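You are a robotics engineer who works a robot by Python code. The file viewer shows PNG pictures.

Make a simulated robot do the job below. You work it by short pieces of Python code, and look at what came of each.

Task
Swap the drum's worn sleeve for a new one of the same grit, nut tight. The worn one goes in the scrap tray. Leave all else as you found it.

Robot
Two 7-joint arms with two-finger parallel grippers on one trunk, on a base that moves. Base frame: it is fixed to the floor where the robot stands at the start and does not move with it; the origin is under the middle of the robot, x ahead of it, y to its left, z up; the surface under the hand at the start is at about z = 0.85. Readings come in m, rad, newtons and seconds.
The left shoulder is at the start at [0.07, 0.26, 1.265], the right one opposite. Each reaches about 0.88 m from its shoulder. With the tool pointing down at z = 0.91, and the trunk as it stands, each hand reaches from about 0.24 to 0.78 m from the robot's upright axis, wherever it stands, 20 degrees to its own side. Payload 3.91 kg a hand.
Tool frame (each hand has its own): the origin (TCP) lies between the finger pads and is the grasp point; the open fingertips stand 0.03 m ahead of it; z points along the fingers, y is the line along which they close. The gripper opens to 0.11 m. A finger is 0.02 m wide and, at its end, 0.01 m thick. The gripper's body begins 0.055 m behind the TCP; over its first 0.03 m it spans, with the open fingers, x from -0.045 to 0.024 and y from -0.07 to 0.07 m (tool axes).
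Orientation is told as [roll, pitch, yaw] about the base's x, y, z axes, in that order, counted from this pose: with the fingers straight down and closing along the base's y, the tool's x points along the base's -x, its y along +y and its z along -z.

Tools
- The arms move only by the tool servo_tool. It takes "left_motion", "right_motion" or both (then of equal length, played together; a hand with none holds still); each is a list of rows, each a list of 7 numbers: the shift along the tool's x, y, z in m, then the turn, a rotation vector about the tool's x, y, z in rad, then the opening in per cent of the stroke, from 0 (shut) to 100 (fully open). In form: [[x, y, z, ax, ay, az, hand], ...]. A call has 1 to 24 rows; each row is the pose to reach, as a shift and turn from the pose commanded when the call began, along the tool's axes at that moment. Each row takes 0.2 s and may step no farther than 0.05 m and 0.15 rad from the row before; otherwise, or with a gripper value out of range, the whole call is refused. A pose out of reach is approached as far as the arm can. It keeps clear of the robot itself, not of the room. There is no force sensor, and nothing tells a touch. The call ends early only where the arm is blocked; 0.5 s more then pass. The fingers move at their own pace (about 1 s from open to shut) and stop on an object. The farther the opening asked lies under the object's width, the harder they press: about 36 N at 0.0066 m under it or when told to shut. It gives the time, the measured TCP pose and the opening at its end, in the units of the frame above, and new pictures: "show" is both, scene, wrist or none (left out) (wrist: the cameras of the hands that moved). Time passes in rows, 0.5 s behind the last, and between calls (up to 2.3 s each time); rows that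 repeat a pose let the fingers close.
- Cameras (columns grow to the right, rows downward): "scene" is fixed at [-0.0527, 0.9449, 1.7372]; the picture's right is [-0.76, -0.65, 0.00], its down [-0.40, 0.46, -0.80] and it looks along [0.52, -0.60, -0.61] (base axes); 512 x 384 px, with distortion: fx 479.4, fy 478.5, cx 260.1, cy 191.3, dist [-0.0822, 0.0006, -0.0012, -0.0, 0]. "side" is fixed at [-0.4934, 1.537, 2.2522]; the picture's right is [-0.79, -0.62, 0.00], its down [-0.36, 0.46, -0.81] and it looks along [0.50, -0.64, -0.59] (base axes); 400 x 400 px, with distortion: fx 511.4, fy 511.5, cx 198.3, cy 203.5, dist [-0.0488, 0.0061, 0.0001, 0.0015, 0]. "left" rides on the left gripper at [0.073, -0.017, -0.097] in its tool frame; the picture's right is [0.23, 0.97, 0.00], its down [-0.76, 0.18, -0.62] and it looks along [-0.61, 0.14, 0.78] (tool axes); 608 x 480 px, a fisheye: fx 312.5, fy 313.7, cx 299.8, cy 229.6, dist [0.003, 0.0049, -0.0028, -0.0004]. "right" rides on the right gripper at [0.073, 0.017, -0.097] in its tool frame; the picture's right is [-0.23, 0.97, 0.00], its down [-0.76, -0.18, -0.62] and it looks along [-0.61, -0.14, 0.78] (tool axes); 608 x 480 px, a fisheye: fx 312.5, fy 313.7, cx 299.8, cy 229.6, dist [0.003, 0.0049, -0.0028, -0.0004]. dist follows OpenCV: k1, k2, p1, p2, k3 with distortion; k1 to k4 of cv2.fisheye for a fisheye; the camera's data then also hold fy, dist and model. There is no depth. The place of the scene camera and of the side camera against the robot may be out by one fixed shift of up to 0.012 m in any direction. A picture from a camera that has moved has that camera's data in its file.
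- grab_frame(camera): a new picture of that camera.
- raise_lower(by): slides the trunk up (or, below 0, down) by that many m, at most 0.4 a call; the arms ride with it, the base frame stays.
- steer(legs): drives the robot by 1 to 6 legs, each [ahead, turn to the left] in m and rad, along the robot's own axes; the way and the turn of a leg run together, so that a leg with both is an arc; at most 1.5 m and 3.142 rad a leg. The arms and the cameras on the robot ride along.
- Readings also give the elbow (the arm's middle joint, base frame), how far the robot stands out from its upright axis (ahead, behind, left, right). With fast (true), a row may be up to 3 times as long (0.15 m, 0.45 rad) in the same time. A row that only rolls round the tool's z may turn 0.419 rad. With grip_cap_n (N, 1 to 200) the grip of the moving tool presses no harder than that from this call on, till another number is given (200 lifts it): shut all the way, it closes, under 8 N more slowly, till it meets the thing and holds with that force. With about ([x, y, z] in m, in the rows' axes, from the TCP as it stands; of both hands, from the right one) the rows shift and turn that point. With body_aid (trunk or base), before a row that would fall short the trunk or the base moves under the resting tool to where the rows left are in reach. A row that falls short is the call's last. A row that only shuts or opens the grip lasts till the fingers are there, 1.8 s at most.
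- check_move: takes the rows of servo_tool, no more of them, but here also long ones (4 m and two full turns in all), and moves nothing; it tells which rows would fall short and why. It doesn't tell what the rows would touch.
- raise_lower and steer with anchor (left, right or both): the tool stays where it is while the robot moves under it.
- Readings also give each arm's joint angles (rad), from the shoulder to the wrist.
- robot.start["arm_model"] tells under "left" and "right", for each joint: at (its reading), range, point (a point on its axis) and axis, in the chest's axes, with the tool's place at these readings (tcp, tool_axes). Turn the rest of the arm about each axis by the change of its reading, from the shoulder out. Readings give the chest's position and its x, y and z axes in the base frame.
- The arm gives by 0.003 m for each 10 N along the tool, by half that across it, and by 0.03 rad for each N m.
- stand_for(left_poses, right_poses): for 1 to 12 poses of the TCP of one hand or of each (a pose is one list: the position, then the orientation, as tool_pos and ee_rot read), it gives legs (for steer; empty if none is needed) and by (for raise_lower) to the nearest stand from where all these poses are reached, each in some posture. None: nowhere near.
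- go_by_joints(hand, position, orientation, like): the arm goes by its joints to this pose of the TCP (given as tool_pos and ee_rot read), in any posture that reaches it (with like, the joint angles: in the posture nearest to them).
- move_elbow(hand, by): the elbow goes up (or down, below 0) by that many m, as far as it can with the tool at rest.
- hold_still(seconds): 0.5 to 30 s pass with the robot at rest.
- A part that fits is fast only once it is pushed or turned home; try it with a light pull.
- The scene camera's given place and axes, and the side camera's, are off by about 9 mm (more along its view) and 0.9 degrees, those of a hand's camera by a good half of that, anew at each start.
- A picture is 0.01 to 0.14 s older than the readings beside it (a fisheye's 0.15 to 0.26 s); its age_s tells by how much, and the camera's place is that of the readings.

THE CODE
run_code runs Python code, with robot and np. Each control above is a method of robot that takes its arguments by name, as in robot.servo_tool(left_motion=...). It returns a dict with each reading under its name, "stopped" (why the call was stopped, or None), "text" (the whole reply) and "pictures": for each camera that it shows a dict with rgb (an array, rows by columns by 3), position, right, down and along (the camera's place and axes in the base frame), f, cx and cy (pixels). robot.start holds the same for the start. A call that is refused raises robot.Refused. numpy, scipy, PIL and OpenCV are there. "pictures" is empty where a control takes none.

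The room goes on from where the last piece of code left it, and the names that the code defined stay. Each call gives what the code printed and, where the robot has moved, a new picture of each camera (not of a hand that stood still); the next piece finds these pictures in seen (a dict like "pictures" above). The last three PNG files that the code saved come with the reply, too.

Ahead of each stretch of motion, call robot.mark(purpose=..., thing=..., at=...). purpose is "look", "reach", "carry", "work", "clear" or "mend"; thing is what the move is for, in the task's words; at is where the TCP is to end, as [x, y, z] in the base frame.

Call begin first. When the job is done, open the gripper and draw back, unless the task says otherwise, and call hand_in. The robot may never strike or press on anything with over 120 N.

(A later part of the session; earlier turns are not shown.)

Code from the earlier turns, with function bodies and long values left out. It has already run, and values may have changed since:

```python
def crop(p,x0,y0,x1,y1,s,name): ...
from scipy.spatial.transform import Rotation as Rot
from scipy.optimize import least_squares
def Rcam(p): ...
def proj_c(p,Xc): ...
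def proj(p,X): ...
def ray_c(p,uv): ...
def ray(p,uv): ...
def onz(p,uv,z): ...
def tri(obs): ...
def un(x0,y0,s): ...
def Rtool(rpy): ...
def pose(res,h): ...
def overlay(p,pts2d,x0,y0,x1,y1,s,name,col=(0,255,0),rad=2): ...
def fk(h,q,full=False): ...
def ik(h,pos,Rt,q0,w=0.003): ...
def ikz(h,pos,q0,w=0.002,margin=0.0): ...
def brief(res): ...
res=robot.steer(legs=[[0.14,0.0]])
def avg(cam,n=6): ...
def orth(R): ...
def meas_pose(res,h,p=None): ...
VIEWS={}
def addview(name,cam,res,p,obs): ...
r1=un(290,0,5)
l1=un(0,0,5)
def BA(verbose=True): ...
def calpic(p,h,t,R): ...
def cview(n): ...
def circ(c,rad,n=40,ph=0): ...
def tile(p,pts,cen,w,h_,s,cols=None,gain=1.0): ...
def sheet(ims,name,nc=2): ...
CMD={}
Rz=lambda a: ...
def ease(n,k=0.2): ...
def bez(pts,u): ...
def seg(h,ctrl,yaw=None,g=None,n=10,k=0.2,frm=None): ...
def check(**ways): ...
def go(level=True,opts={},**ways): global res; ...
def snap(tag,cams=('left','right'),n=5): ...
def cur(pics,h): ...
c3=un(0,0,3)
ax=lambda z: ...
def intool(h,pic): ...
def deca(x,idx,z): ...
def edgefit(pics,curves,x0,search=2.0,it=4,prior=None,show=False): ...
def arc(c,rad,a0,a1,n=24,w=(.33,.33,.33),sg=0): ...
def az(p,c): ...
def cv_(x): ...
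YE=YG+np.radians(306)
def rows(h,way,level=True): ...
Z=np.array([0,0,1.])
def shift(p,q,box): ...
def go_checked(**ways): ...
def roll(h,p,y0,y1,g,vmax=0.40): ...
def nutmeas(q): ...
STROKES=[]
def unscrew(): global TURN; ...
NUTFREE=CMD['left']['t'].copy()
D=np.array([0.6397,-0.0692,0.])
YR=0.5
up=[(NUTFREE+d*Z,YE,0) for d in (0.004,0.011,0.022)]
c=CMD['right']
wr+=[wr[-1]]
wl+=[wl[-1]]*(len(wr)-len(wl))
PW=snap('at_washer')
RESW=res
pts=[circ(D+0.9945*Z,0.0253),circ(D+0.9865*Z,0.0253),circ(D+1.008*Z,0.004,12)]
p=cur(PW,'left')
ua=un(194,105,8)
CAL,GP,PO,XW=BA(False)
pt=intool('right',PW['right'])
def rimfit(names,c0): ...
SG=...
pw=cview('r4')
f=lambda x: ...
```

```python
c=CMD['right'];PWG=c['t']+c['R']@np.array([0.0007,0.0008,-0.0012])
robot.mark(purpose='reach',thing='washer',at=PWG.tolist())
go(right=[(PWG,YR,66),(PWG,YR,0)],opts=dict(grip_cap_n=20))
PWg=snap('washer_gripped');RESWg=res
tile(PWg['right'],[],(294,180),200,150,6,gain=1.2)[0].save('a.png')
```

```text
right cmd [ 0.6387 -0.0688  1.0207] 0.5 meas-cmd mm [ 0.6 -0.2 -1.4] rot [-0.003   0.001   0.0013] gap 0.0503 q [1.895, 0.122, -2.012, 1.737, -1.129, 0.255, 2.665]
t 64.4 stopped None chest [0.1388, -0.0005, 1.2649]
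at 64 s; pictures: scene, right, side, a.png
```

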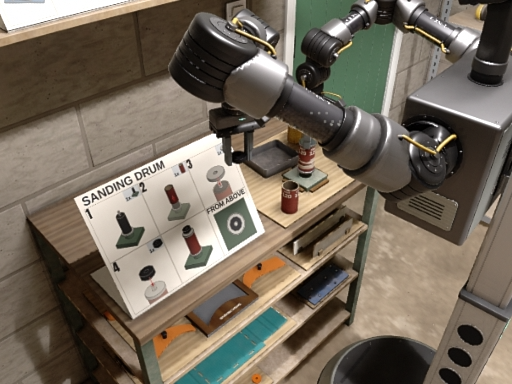

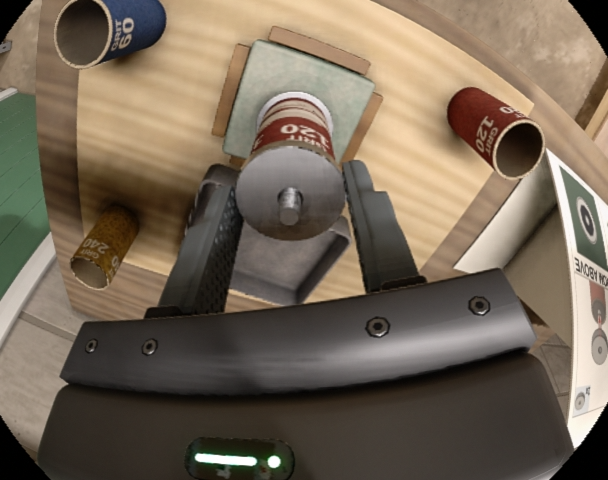

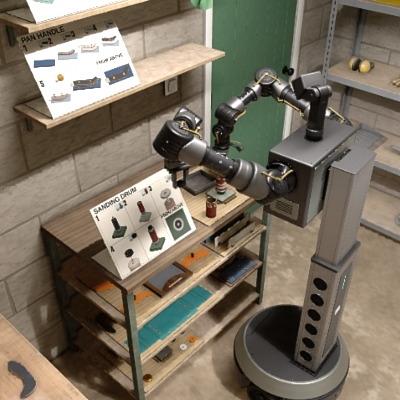

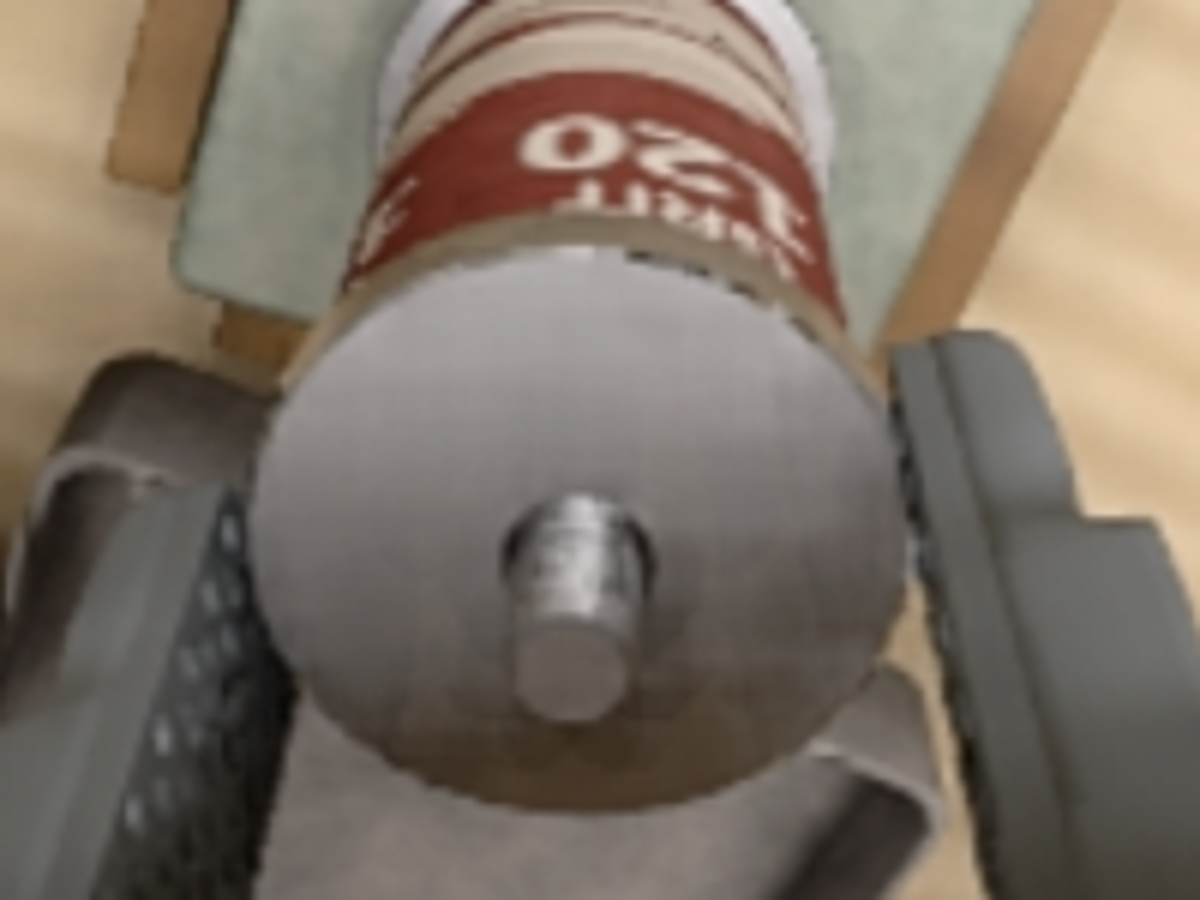

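```python
SPOT=np.array([0.695,-0.22,0.8875])
robot.mark(purpose='carry',thing='washer',at=SPOT.tolist())
up=[(PWG+d*Z,YR,0) for d in (0.003,0.009,0.018,0.029)]
wr=up+seg('right',[PWG+0.05*Z,[0.695,-0.22,1.08],[0.695,-0.22,1.0],SPOT+0.012*Z],n=11,k=0.25,frm=up[-1])+[(SPOT+d*Z,YR,0) for d in (0.005,0.001,0.0)]
print(np.array([w[0] for w in wr]))
ok=go_checked(right=wr)
PWs=snap('washer_down');RESWs=res
tile(PWs['right'],[],(294,180),200,150,6,gain=1.2)[0].save('a.png')
```

```text
[[ 0.6387 -0.0688  1.0237]
 [ 0.6387 -0.0688  1.0297]
 [ 0.6387 -0.0688  1.0387]
 [ 0.6387 -0.0688  1.0497]
 [ 0.6417 -0.0769  1.0572]
 [ 0.6487 -0.0958  1.0614]
 [ 0.6589 -0.123   1.0612]
 [ 0.6695 -0.1515  1.0548]
 [ 0.6792 -0.1777  1.0411]
 [ 0.687  -0.1984  1.0194]
 [ 0.6918 -0.2114  0.9915]
 [ 0.6941 -0.2176  0.9611]
 [ 0.6949 -0.2197  0.9321]
 [ 0.695  -0.22    0.9116]
 [ 0.695  -0.22    0.8995]
 [ 0.695  -0.22    0.8925]
 [ 0.695  -0.22    0.8885]
 [ 0.695  -0.22    0.8875]]
right cmd [ 0.695  -0.22    0.8875] 0.5 meas-cmd mm [-0.2 -1.2  2.2] rot [-0.0043 -0.003  -0.0019] gap 0.0501 q [1.665, 0.374, -2.192, 1.531, -0.99, 0.108, 2.231]
t 68.7 stopped None chest [0.1384, 0.0002, 1.2639]
at 69 s; pictures: scene, right, side, a.png
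```

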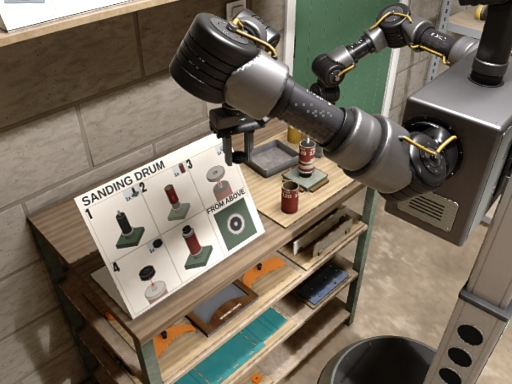

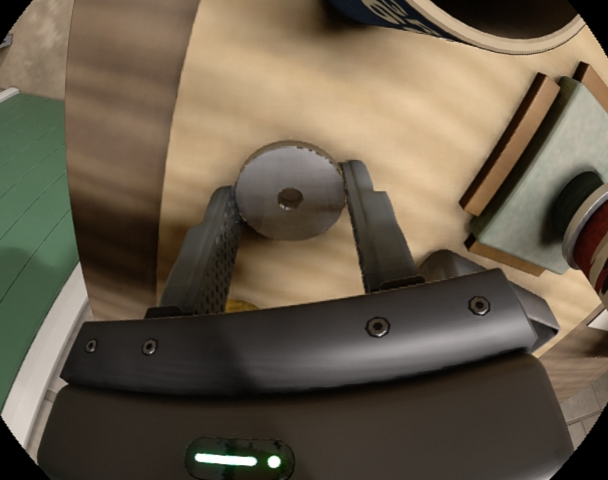

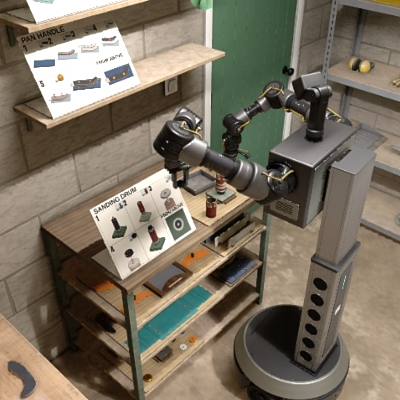

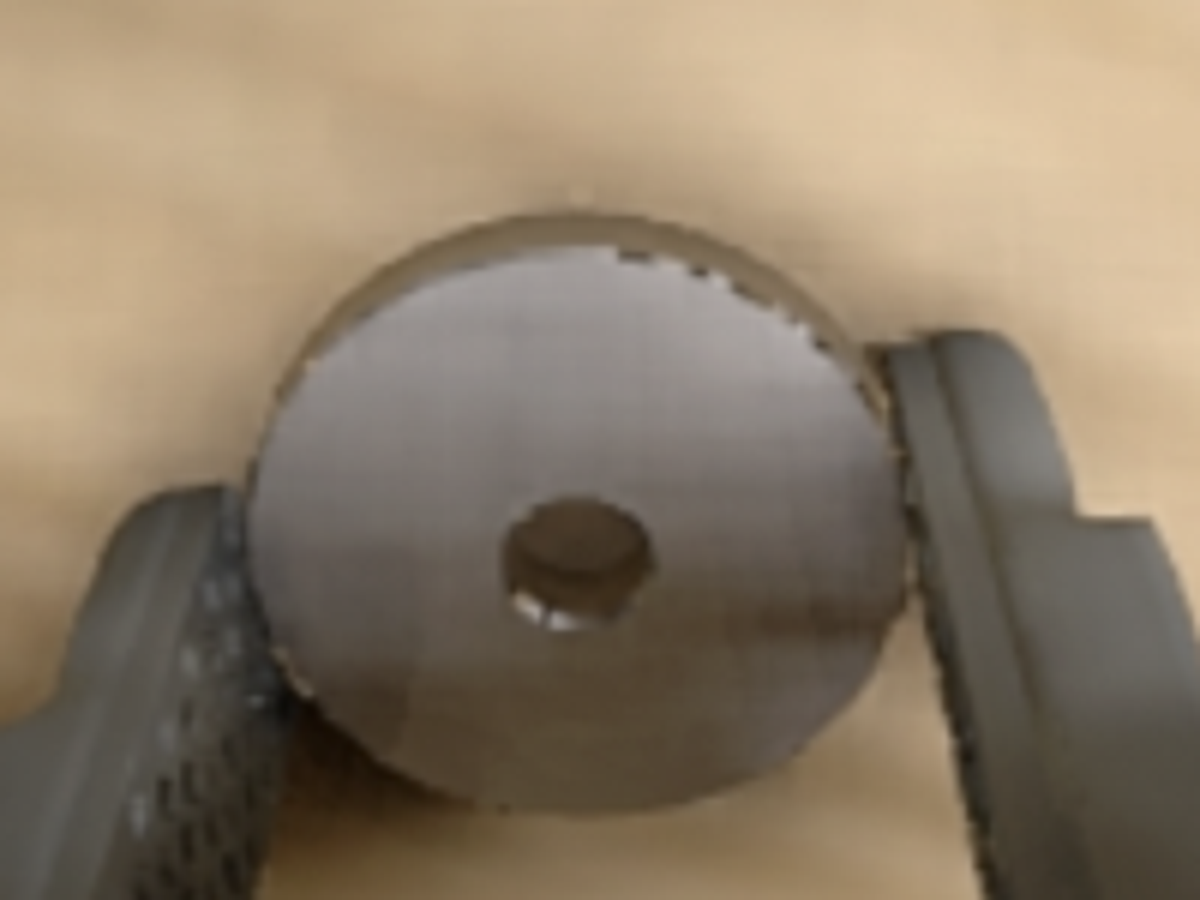

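```python
p=cur(PWs,'right')
tile(p,[np.array(list(XW.values())),circ(XW['blue'],0.0237),circ([*XW['blue'][:2],0.857],0.0237)],(460,150),296,300,5)[0].save('a.png')
p=cur(PWs,'left')
tile(p,[np.array(list(XW.values())),circ(XW['blue'],0.0237),circ([*XW['blue'][:2],0.857],0.0237)],(70,210),140,140,8)[0].save('b.png')
print(meas_pose(RESWs,'right',PWs['right'])[2])
```

```text
[[ 0.6945 -0.2214  0.8897]
 [ 0.6953 -0.2208  0.8898]
 [ 0.6938 -0.22    0.8919]]
at 69 s; pictures: a.png, b.png
```

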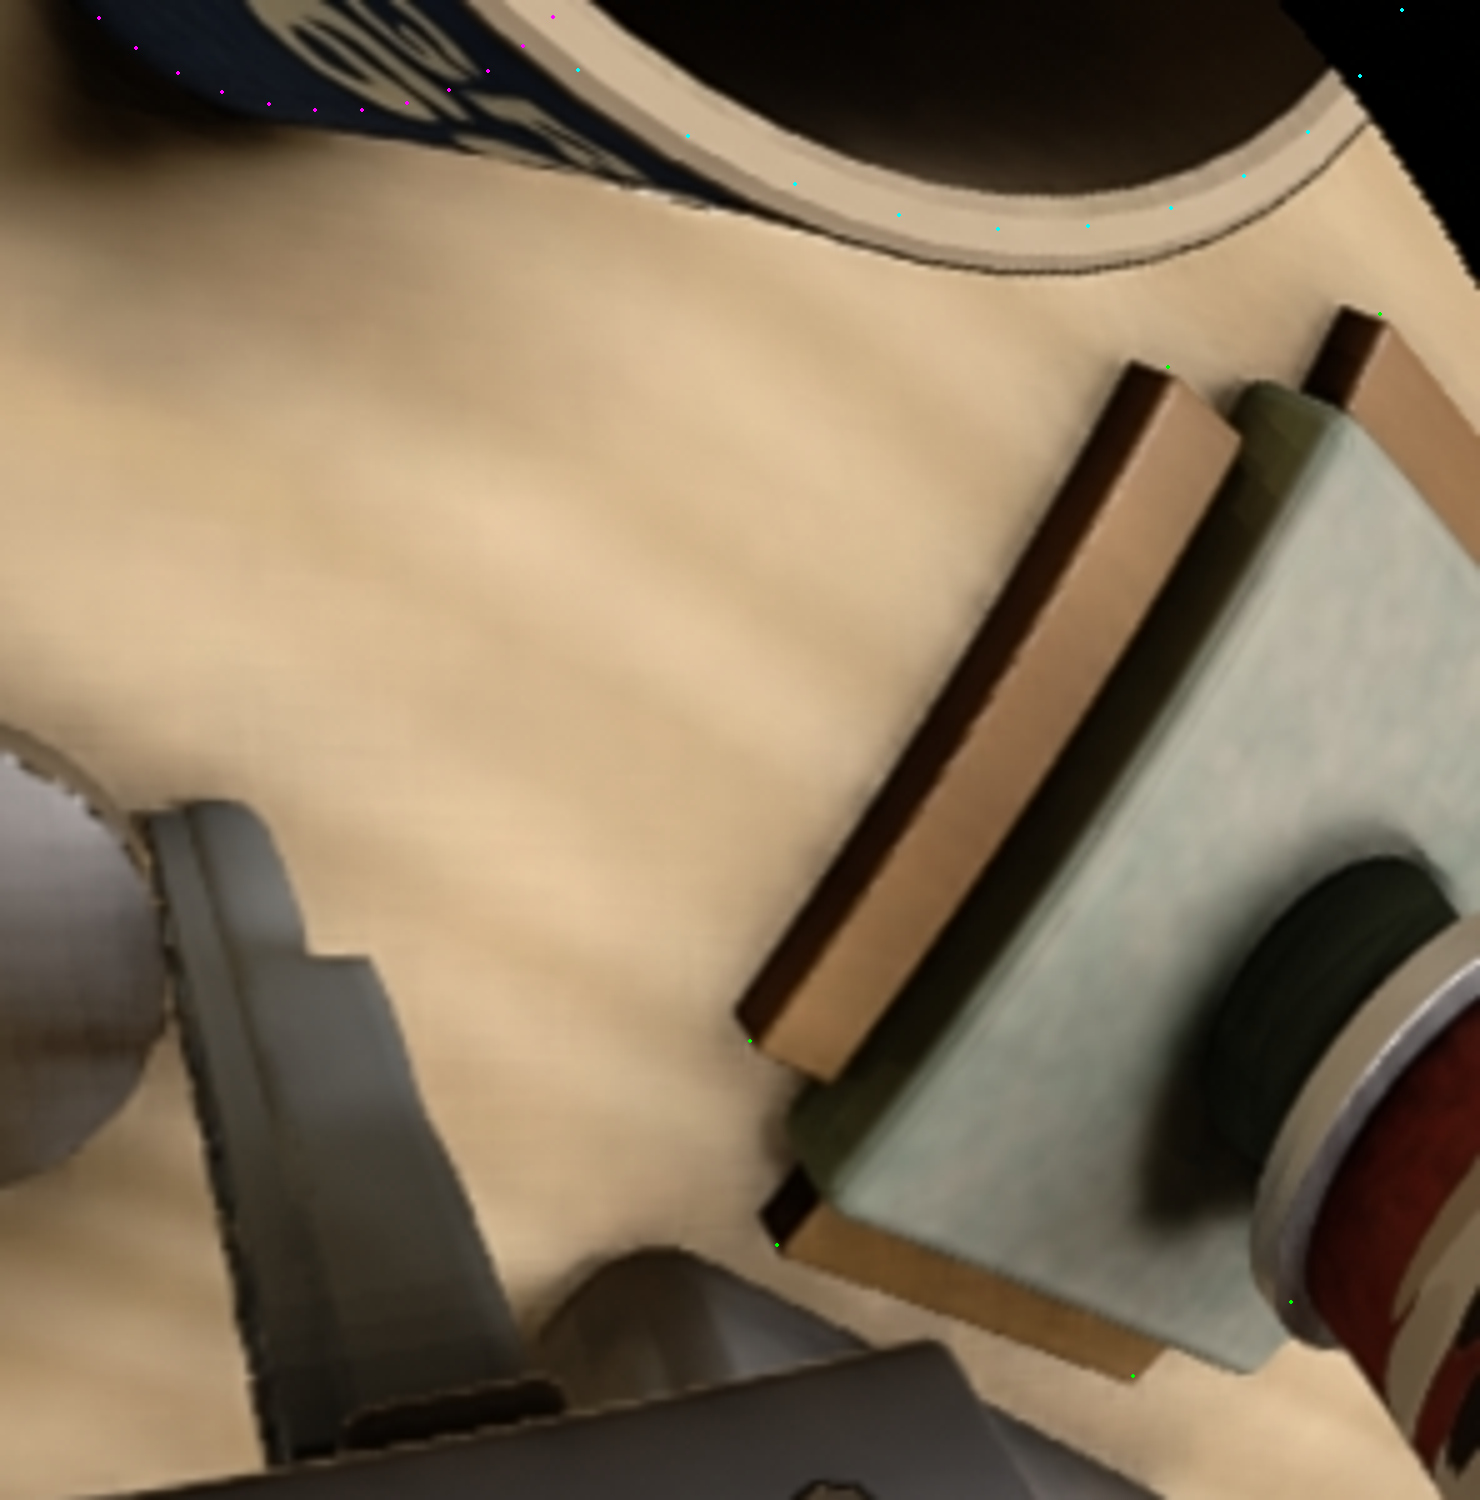

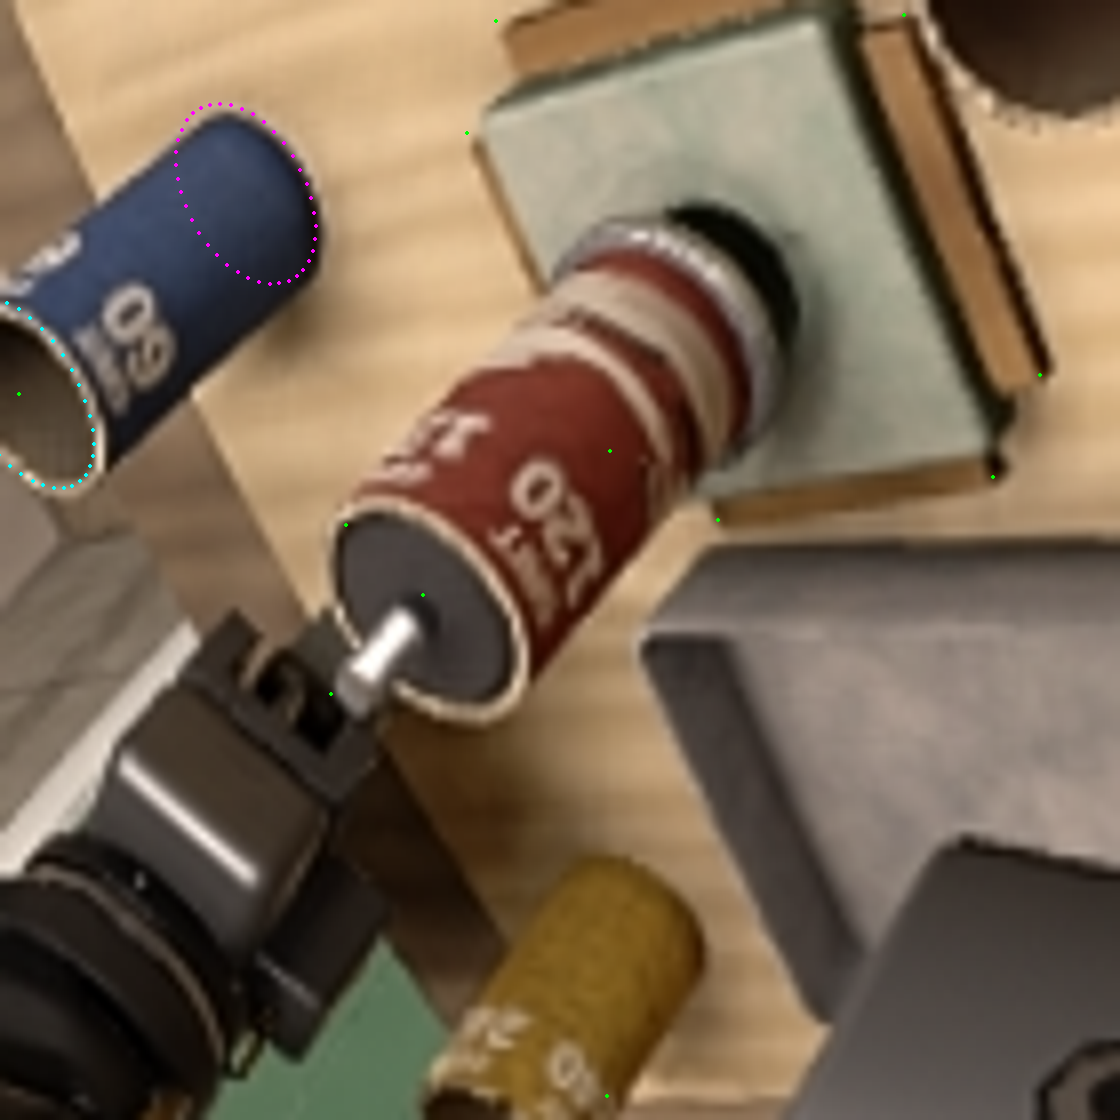

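```python
ub=un(312,0,5)
addview('r5','right',RESWs,PWs['right'],dict(c_r_n=ub(1174,375),c_r_f=ub(760,1047),c_f_r=ub(784,1252),c_n_r=ub(1388,322),c_f_l=ub(1132,1384)))
CAL,GP,PO,XW=BA(False);print(CAL['right'][0],PO['r5'][0],PO['r4'][0],XW['c_r_n'],XW['b_nr'],XW['nut'],XW['red'])
p=cview('r5')
for k,uv in (('c_r_n',(1131,360)),('c_r_f',(734,1013)),('c_f_r',(758,1215)),('c_n_r',(1344,306))):
    o=least_squares(lambda z:proj(p,[*XW[k][:2],z[0]])[0]-ub(*uv),[0.857]);print(k,o.x,o.fun)
SPOTN=SPOT+0.003*Z
PSG=np.array([PWG[0],PWG[1],0.985])
robot.mark(purpose='reach',thing='worn sleeve',at=PSG.tolist())
rel=[(SPOT+0.002*Z,YR,0),(SPOT+0.002*Z,YR,66),(SPOT+0.010*Z,YR,66)]
wr=rel+seg('right',[[0.695,-0.22,1.02],[0.695,-0.22,1.12],[PSG[0],PSG[1],1.12],[PSG[0],PSG[1],1.08],PSG+0.008*Z],n=13,k=0.25,frm=rel[-1])+[(PSG+0.001*Z,YR,66),(PSG,YR,66)]
print(np.array([w[0] for w in wr]))
```

```text
[ 0.0737  0.0219 -0.0953] [ 0.6943 -0.2212  0.8901] [ 0.6403 -0.0691  1.0189] [ 0.5953 -0.1287  0.8634] [ 0.5167 -0.2709  0.8567] [ 0.6394 -0.0691  1.0117] [0.5855 0.0801 0.9403]
c_r_n [0.8567] [ 0.2204 -0.5391]
c_r_f [0.8573] [ 0.2961 -0.1977]
c_f_r [0.8571] [ 0.793  -0.4349]
c_n_r [0.8572] [ 0.0518 -0.1386]
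[[ 0.695  -0.22    0.8895]
 [ 0.695  -0.22    0.8895]
 [ 0.695  -0.22    0.8975]
 [ 0.695  -0.22    0.9104]
 [ 0.6949 -0.2197  0.9315]
 [ 0.6944 -0.2183  0.9608]
 [ 0.6926 -0.2136  0.9958]
 [ 0.6888 -0.2033  1.0294]
 [ 0.6821 -0.1855  1.0591]
 [ 0.6725 -0.1595  1.0808]
 [ 0.6606 -0.1278  1.0902]
 [ 0.6488 -0.0959  1.0825]
 [ 0.6411 -0.0752  1.0556]
 [ 0.639  -0.0697  1.027 ]
 [ 0.6387 -0.0689  1.0059]
 [ 0.6387 -0.0688  0.993 ]
 [ 0.6387 -0.0688  0.986 ]
 [ 0.6387 -0.0688  0.985 ]]
at 69 s; pictures: none, as the robot has not moved
```

```python
ok=go_checked(right=wr)
PS=snap('at_sleeve');RESS=res
p=cur(PS,'right')
pts=[circ(D+0.9885*Z,0.0237),circ(D+0.9885*Z,0.0211),circ(D+0.9035*Z,0.0237),circ(D+1.009*Z,0.004,12)]
tile(p,pts,(294,200),240,240,6,gain=1.2)[0].save('a.png')
```

```text
right cmd [ 0.6387 -0.0688  0.985 ] 0.5 meas-cmd mm [-0.7 -0.  -0.5] rot [ 0.003   0.0032 -0.0008] gap 0.0732 q [1.801, 0.127, -1.991, 1.717, -1.15, 0.175, 2.646]
t 73.1 stopped None chest [0.1391, -0.0018, 1.2649]
at 73 s; pictures: scene, right, side, a.png
```

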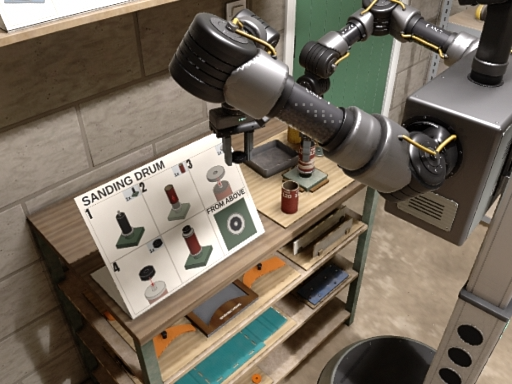

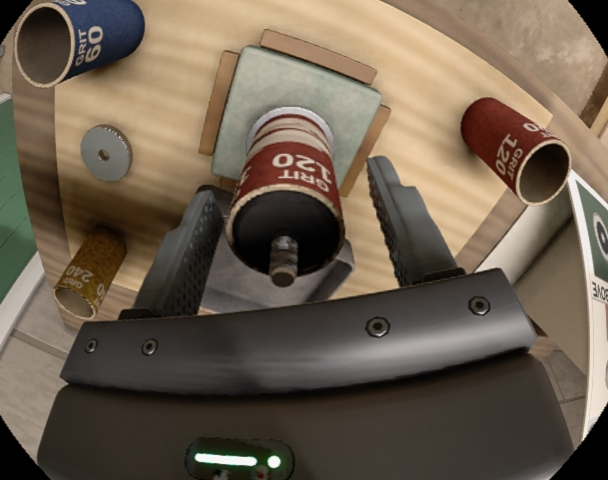

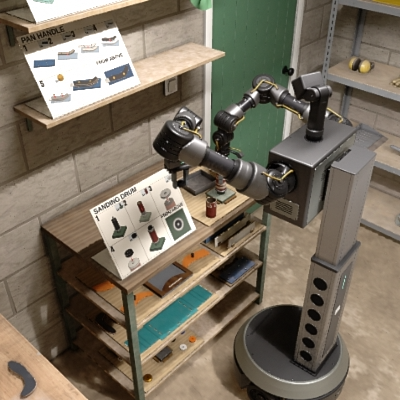

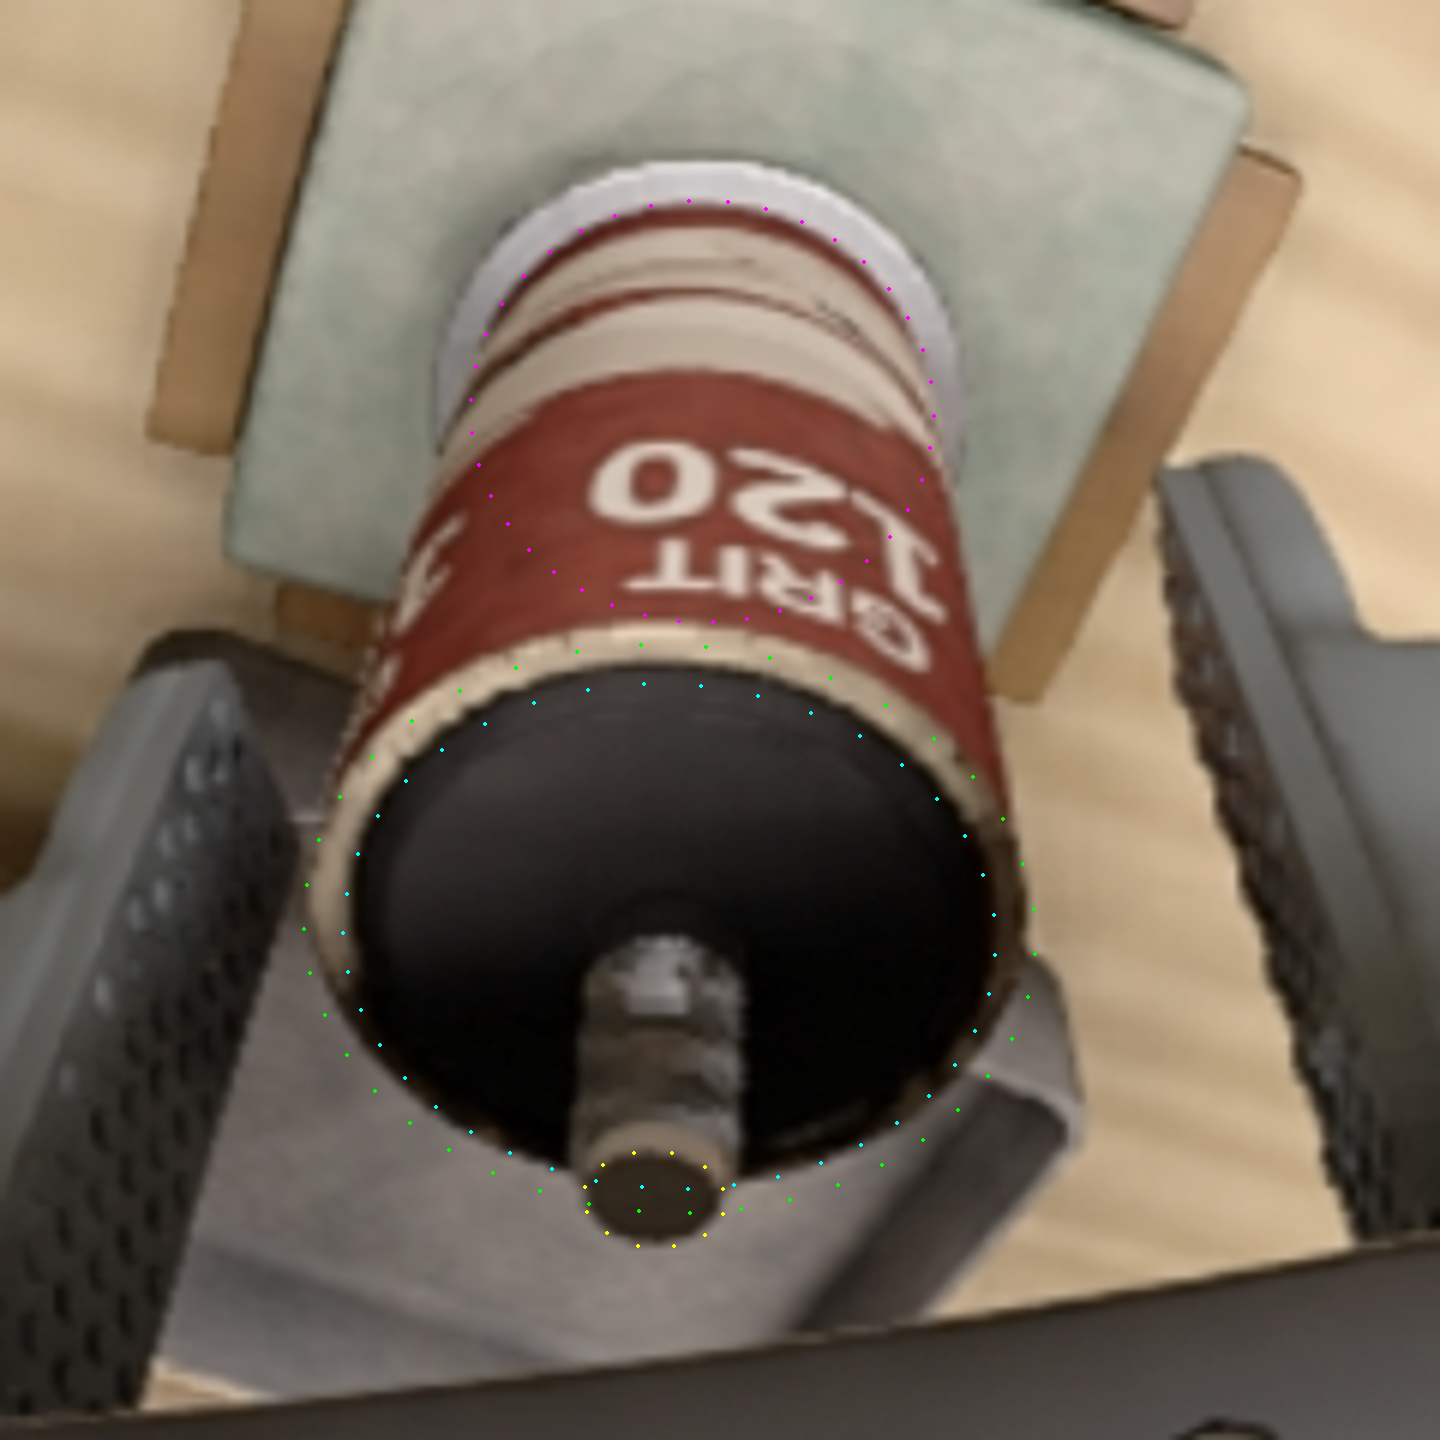

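```python
def sleevefit(pic,x0,bottom=True,search=2.5,ro=0.0237,ri=0.0211,L=0.085,dark=True):
    pt=intool('right',pic)
    def f(x):
        cs=[arc(x[:3],ri,-1.5,1.5,30),arc(x[:3],ro,-1.1,1.1,24,w=(-.5,1,0))]
        cs[0]=arc(x[:3],ri,-1.5,1.5,30,sg=SGI)
        cs+=[arc(x[:3],ro,1.9,2.8,10),arc(x[:3],ro,-2.8,-1.9,10)]
        if bottom: cs.append(arc([x[3],x[4],x[2]+L],ro,-1.1,1.1,24,w=(0,.5,.5)))
        return [cs]
    return edgefit([pt],f,x0,search=search,it=6),pt
for SGI in (1,-1):
    (x,e,n),pt=sleevefit(PS['right'],[0,0,-0.001,0,0]);print(SGI,x,e,n)
    if SGI==-1 or True: xs=x;tile(pt,[circ(x[:3],0.0237),circ(x[:3],0.0211),circ([x[3],x[4],x[2]+0.085],0.0237)],(294,200),240,240,5,gain=1.5)[0].save('a.png' if SGI==1 else 'b.png')
```

```text
1 [-0.0009  0.      0.0017  0.0009 -0.    ] 0.6083982604118298 67
-1 [-0.0014 -0.0015 -0.0006  0.0015  0.0001] 0.27969367783354376 93
at 73 s; pictures: a.png, b.png
```

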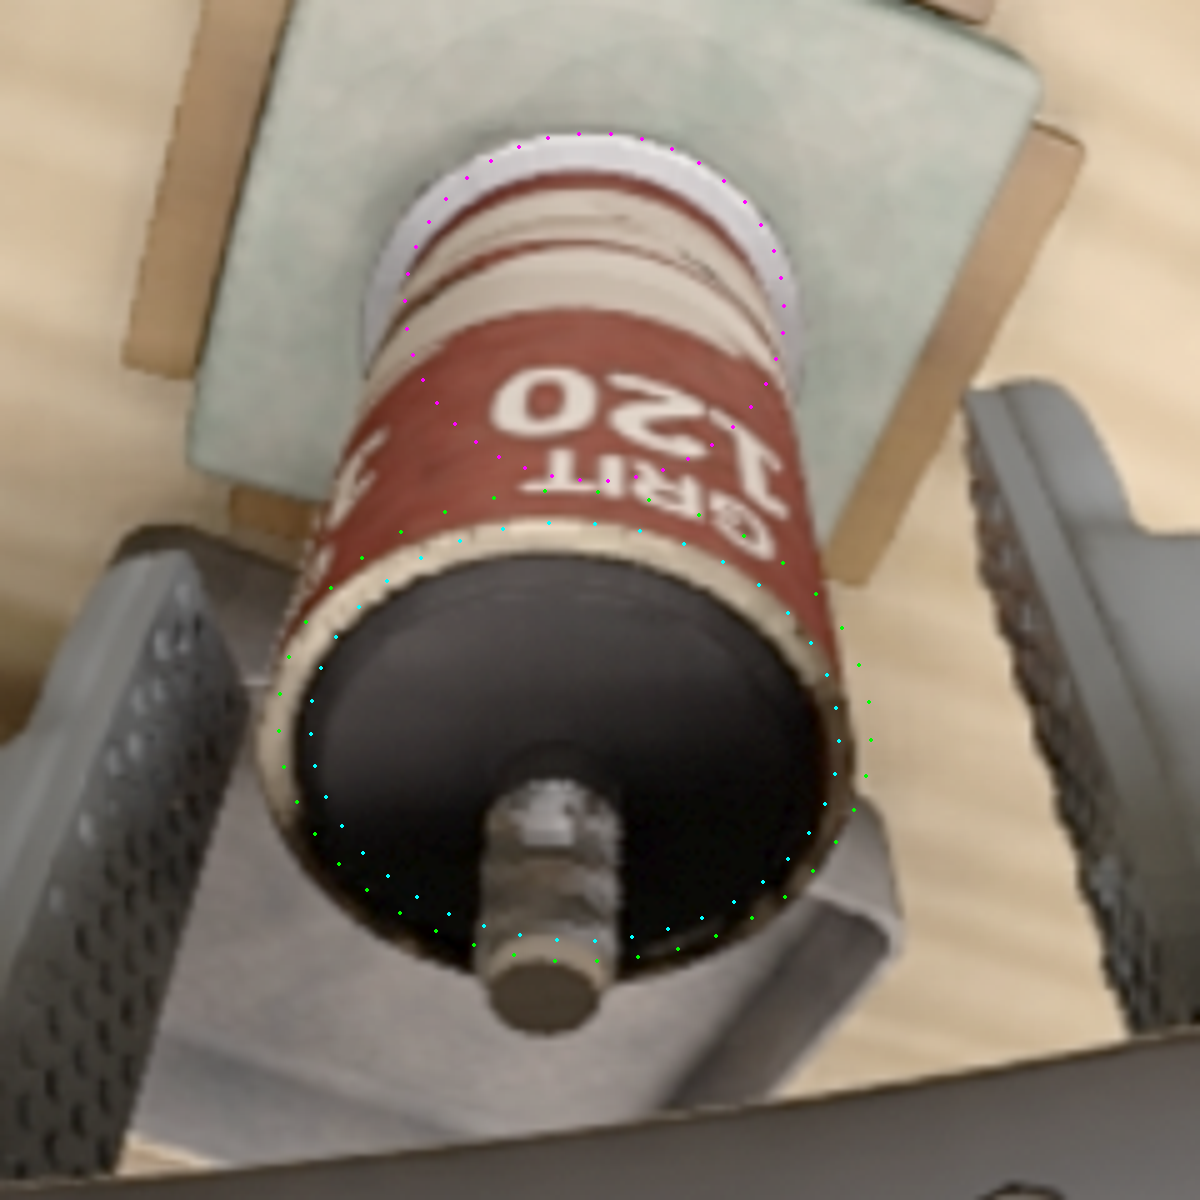

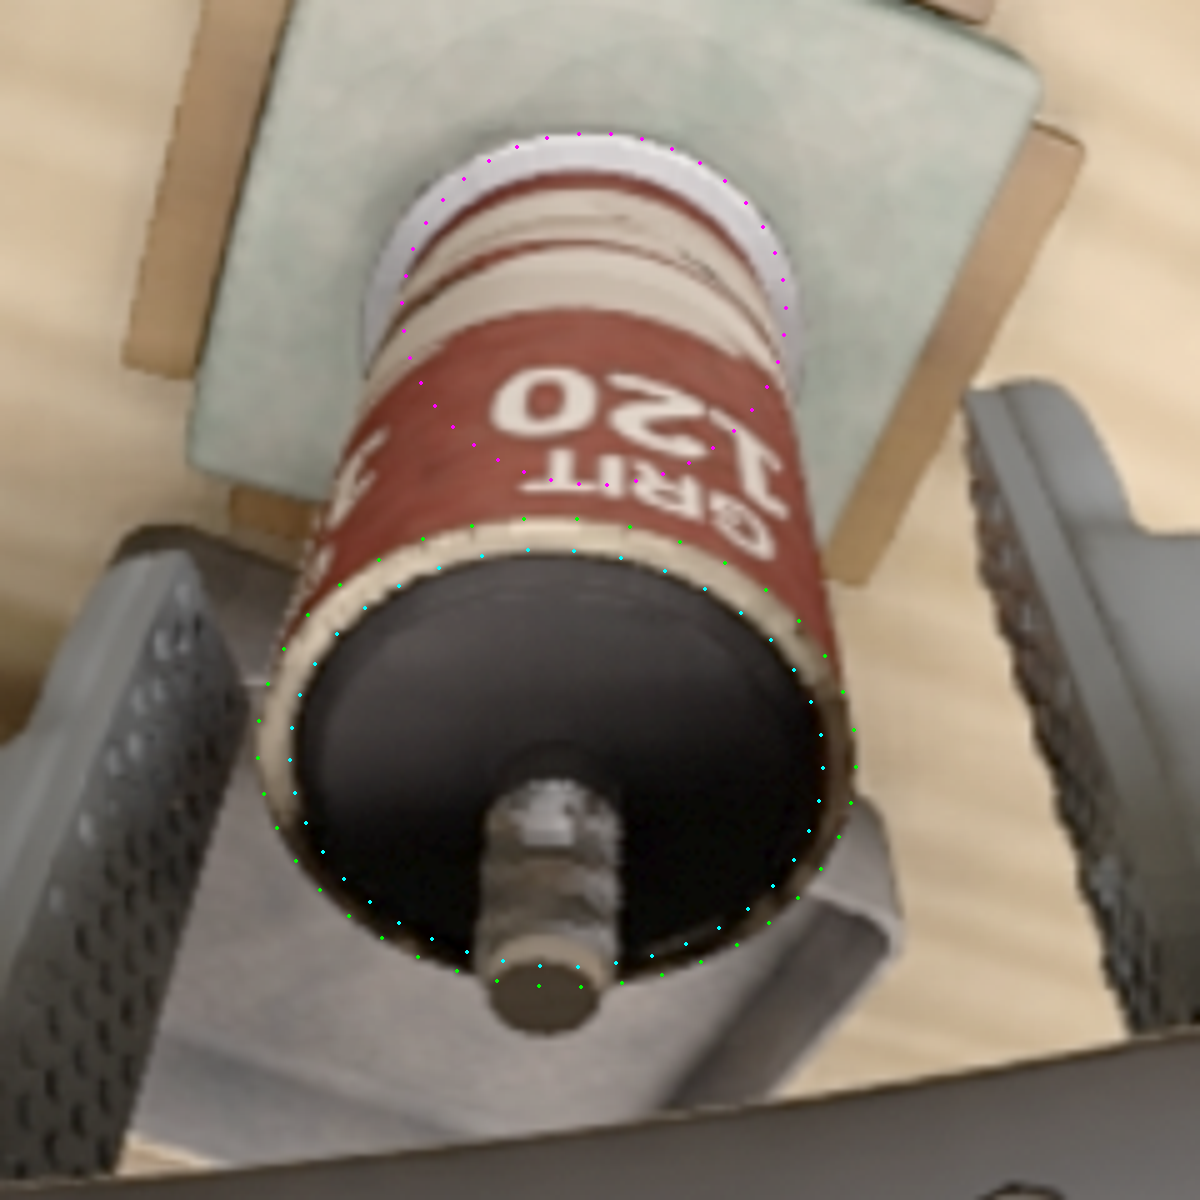

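```python
SGI=-1
(xs,e,n),pt=sleevefit(PS['right'],[-0.0014,-0.0015,-0.0006,-0.0025,-0.001]);print(xs,e,n)
c=CMD['right'];PSG=c['t']+c['R']@np.array([-0.0013,-0.0013,0])
go(right=[(PSG,YR,66),(PSG,YR,0)])
PSg=snap('sleeve_gripped');RESSg=res
(x,e,n),pt=sleevefit(PSg['right'],[0,0,-0.0006,-0.001,0]);print(x,e,n);XS_OLD=x
if 0.043<res['right_finger_gap']<0.05:
    robot.mark(purpose='work',thing='worn sleeve',at=(PSG+0.12*Z).tolist())
    go(right=[(PSG+d*Z,YR,0) for d in (0.002,0.006,0.011,0.012)])
PSl=snap('sleeve_pull');RESSl=res
sheet([tile(q['right'],[],(294,170),240,280,3,gain=1.3)[0] for q in (PSg,PSl)]+[tile(q['left'],[],(70,190),120,120,6,gain=1.3)[0] for q in (PSg,PSl)],'a.png')
```

```text
[-0.0014 -0.0016 -0.0006 -0.0024 -0.0023] 0.19930165430366975 95
right cmd [ 0.6405 -0.0694  0.985 ] 0.5 meas-cmd mm [ 0.8 -0.6  0.7] rot [ 0.0032  0.0032 -0.0021] gap 0.0472 q [1.801, 0.129, -1.991, 1.709, -1.15, 0.176, 2.637]
t 74.8 stopped None chest [0.1395, -0.0013, 1.2649]
[ 0.0001  0.0001 -0.0013 -0.001  -0.0005] 0.12849728736297988 97
right cmd [ 0.6405 -0.0694  0.997 ] 0.5 meas-cmd mm [ 0.2 -0.7 -0.4] rot [ 0.0019  0.0047 -0.0026] gap 0.0469 q [1.819, 0.133, -1.979, 1.714, -1.164, 0.195, 2.639]
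t 76.1 stopped None chest [0.1391, -0.0017, 1.2649]
at 76 s; pictures: scene, right, side, a.png
```

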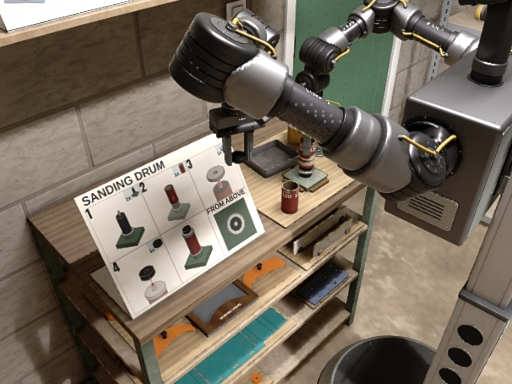

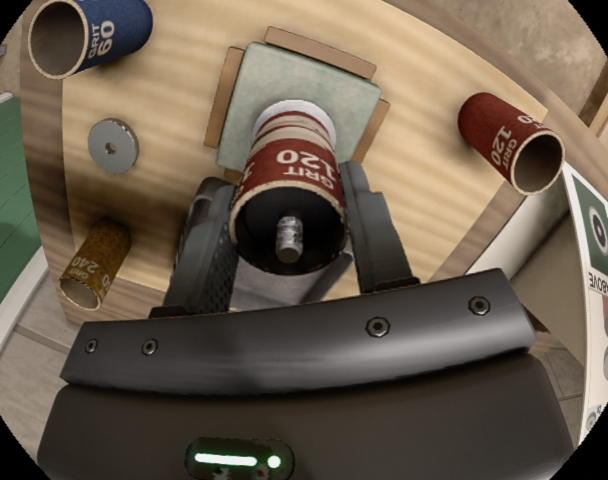

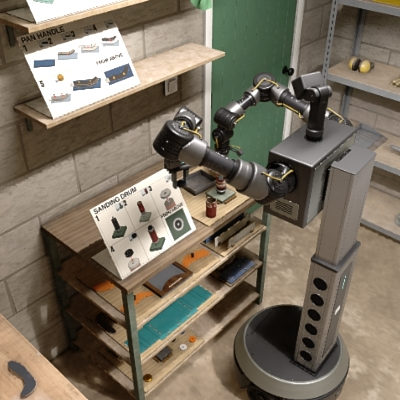

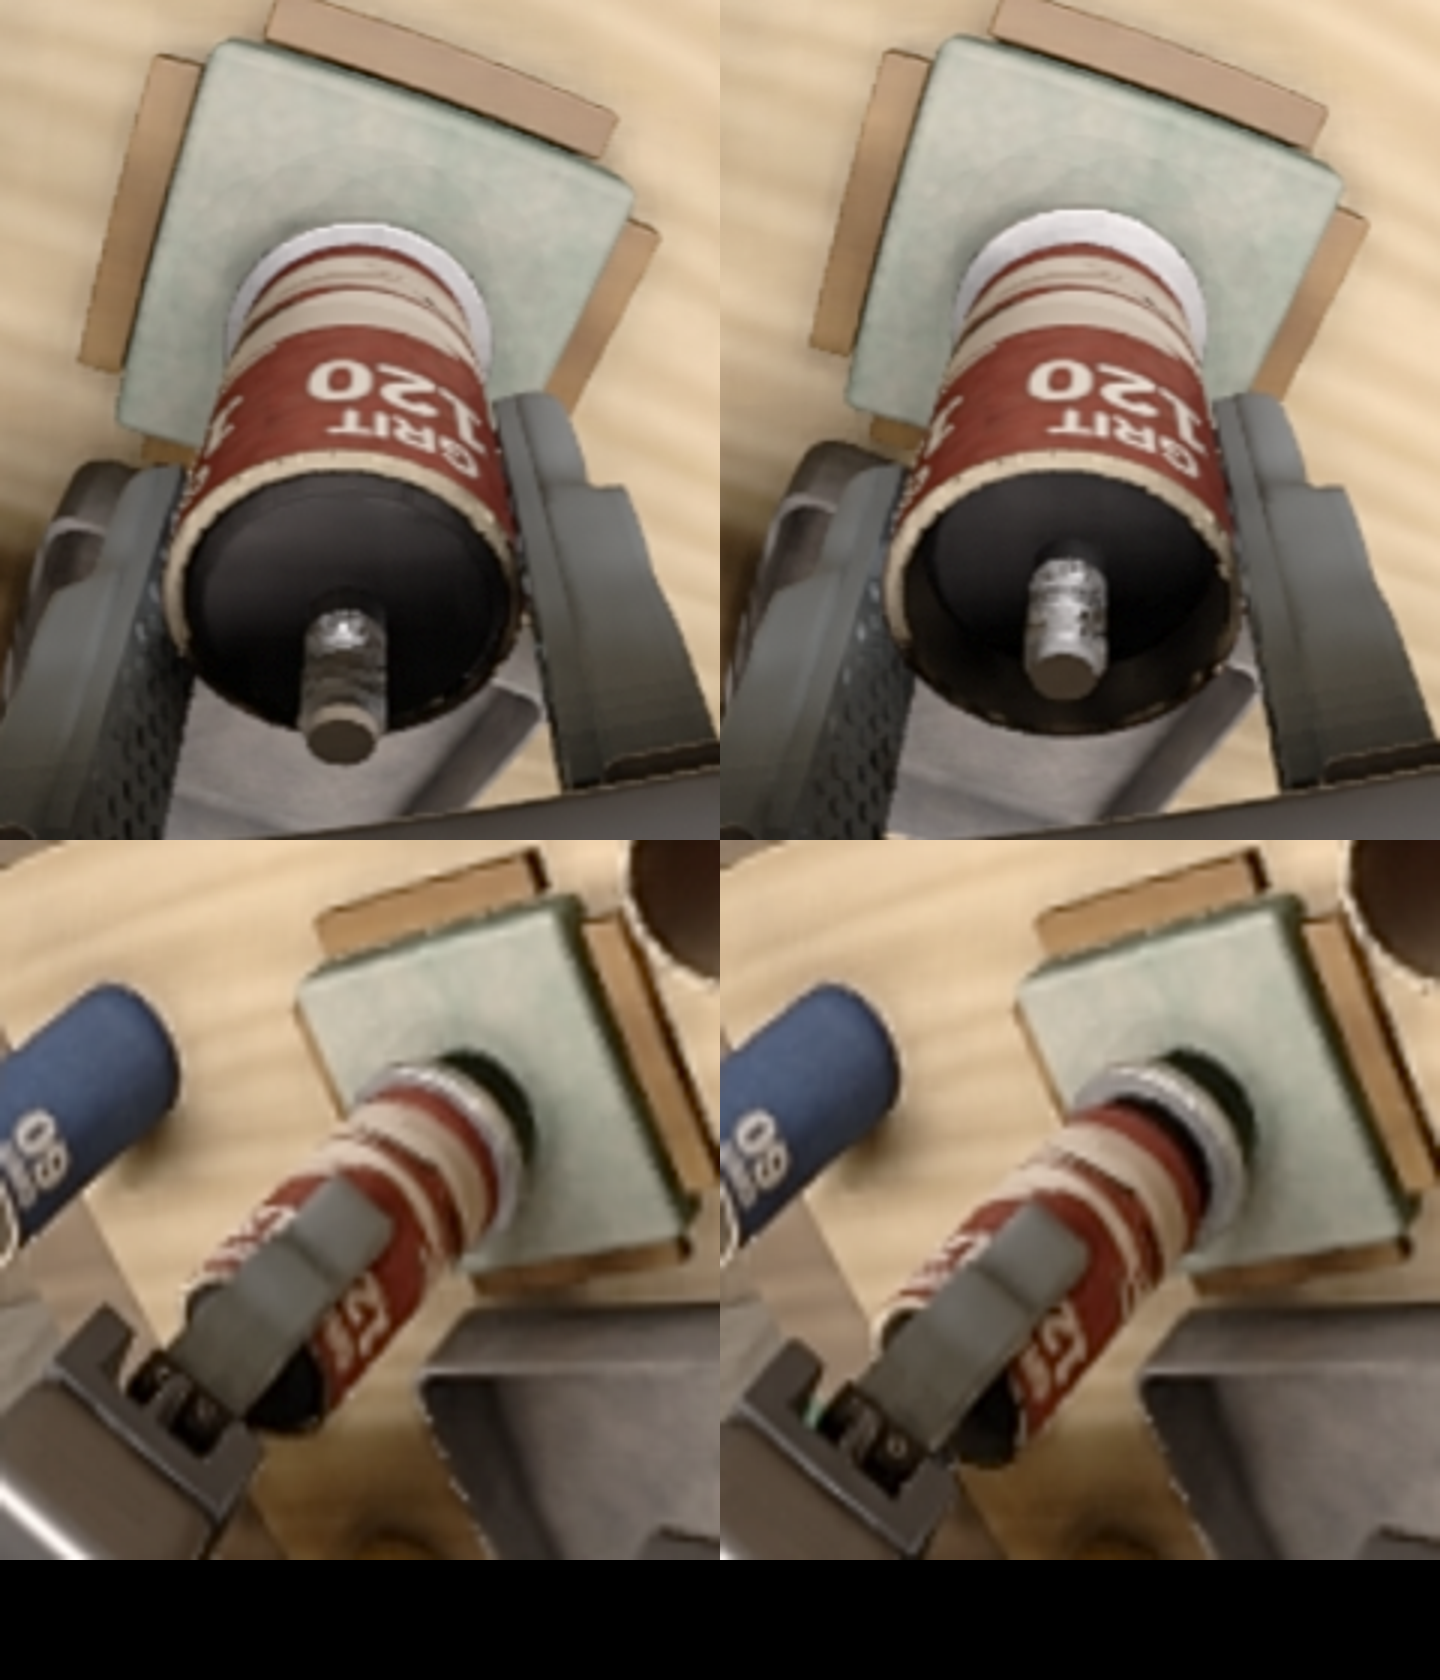

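```python
PTOP=PSG+0.081*Z
wr=seg('right',[PTOP-0.001*Z],n=5,k=0.3)+[(PTOP,YR,0)]
go(right=wr)
PSt=snap('sleeve_top');RESSt=res
A_,B_=cview('r1'),cview('l1')
cs=[tri([(A_,r1(*u)),(B_,l1(*v))]) for u,v in (((700,462),(285,312)),((1203,530),(712,398)),((1095,930),(648,785)))]
for c_ in cs: print(c_)
zr=np.mean([c_[0][2] for c_ in cs]);c4=onz(B_,l1(272,672),zr);print(c4)
TC=(cs[0][0]+cs[1][0]+cs[2][0]+c4)/4;print('tray centre',TC)
print('floor corner',[onz(A_,r1(1055,872),z) for z in (0.857,0.86)],[onz(B_,l1(325,635),z) for z in (0.857,0.86)])
sheet([tile(PSt['right'],[],(294,170),240,280,4,gain=1.3)[0],tile(PSt['left'],[],(60,210),120,140,8,gain=1.3)[0]],'a.png')
```

```text
right cmd [ 0.6405 -0.0694  1.066 ] 0.5 meas-cmd mm [-0.5 -0.5 -1.2] rot [ 0.0012  0.0051 -0.0022] gap 0.0458 q [1.946, 0.147, -1.92, 1.737, -1.222, 0.323, 2.649]
t 77.5 stopped None chest [0.1394, -0.0018, 1.2648]
(array([ 0.7086, -0.1302,  0.8918]), [array([0.1, 1. ]), array([ 0.1, -0.8])])
(array([0.7333, 0.0134, 0.8902]), [array([-0. , -1.1]), array([-0.3,  1.1])])
(array([ 0.8497, -0.0082,  0.8913]), [array([-0. , -0.7]), array([-0.2,  0.6])])
[ 0.8248 -0.1502  0.8911]
tray centre [ 0.7791 -0.0688  0.8911]
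floor corner [array([ 0.8526, -0.0016,  0.857 ]), array([ 0.8506, -0.0037,  0.86  ])] [array([ 0.8268, -0.1535,  0.857 ]), array([ 0.8254, -0.151 ,  0.86  ])]
at 78 s; pictures: scene, right, side, a.png
```

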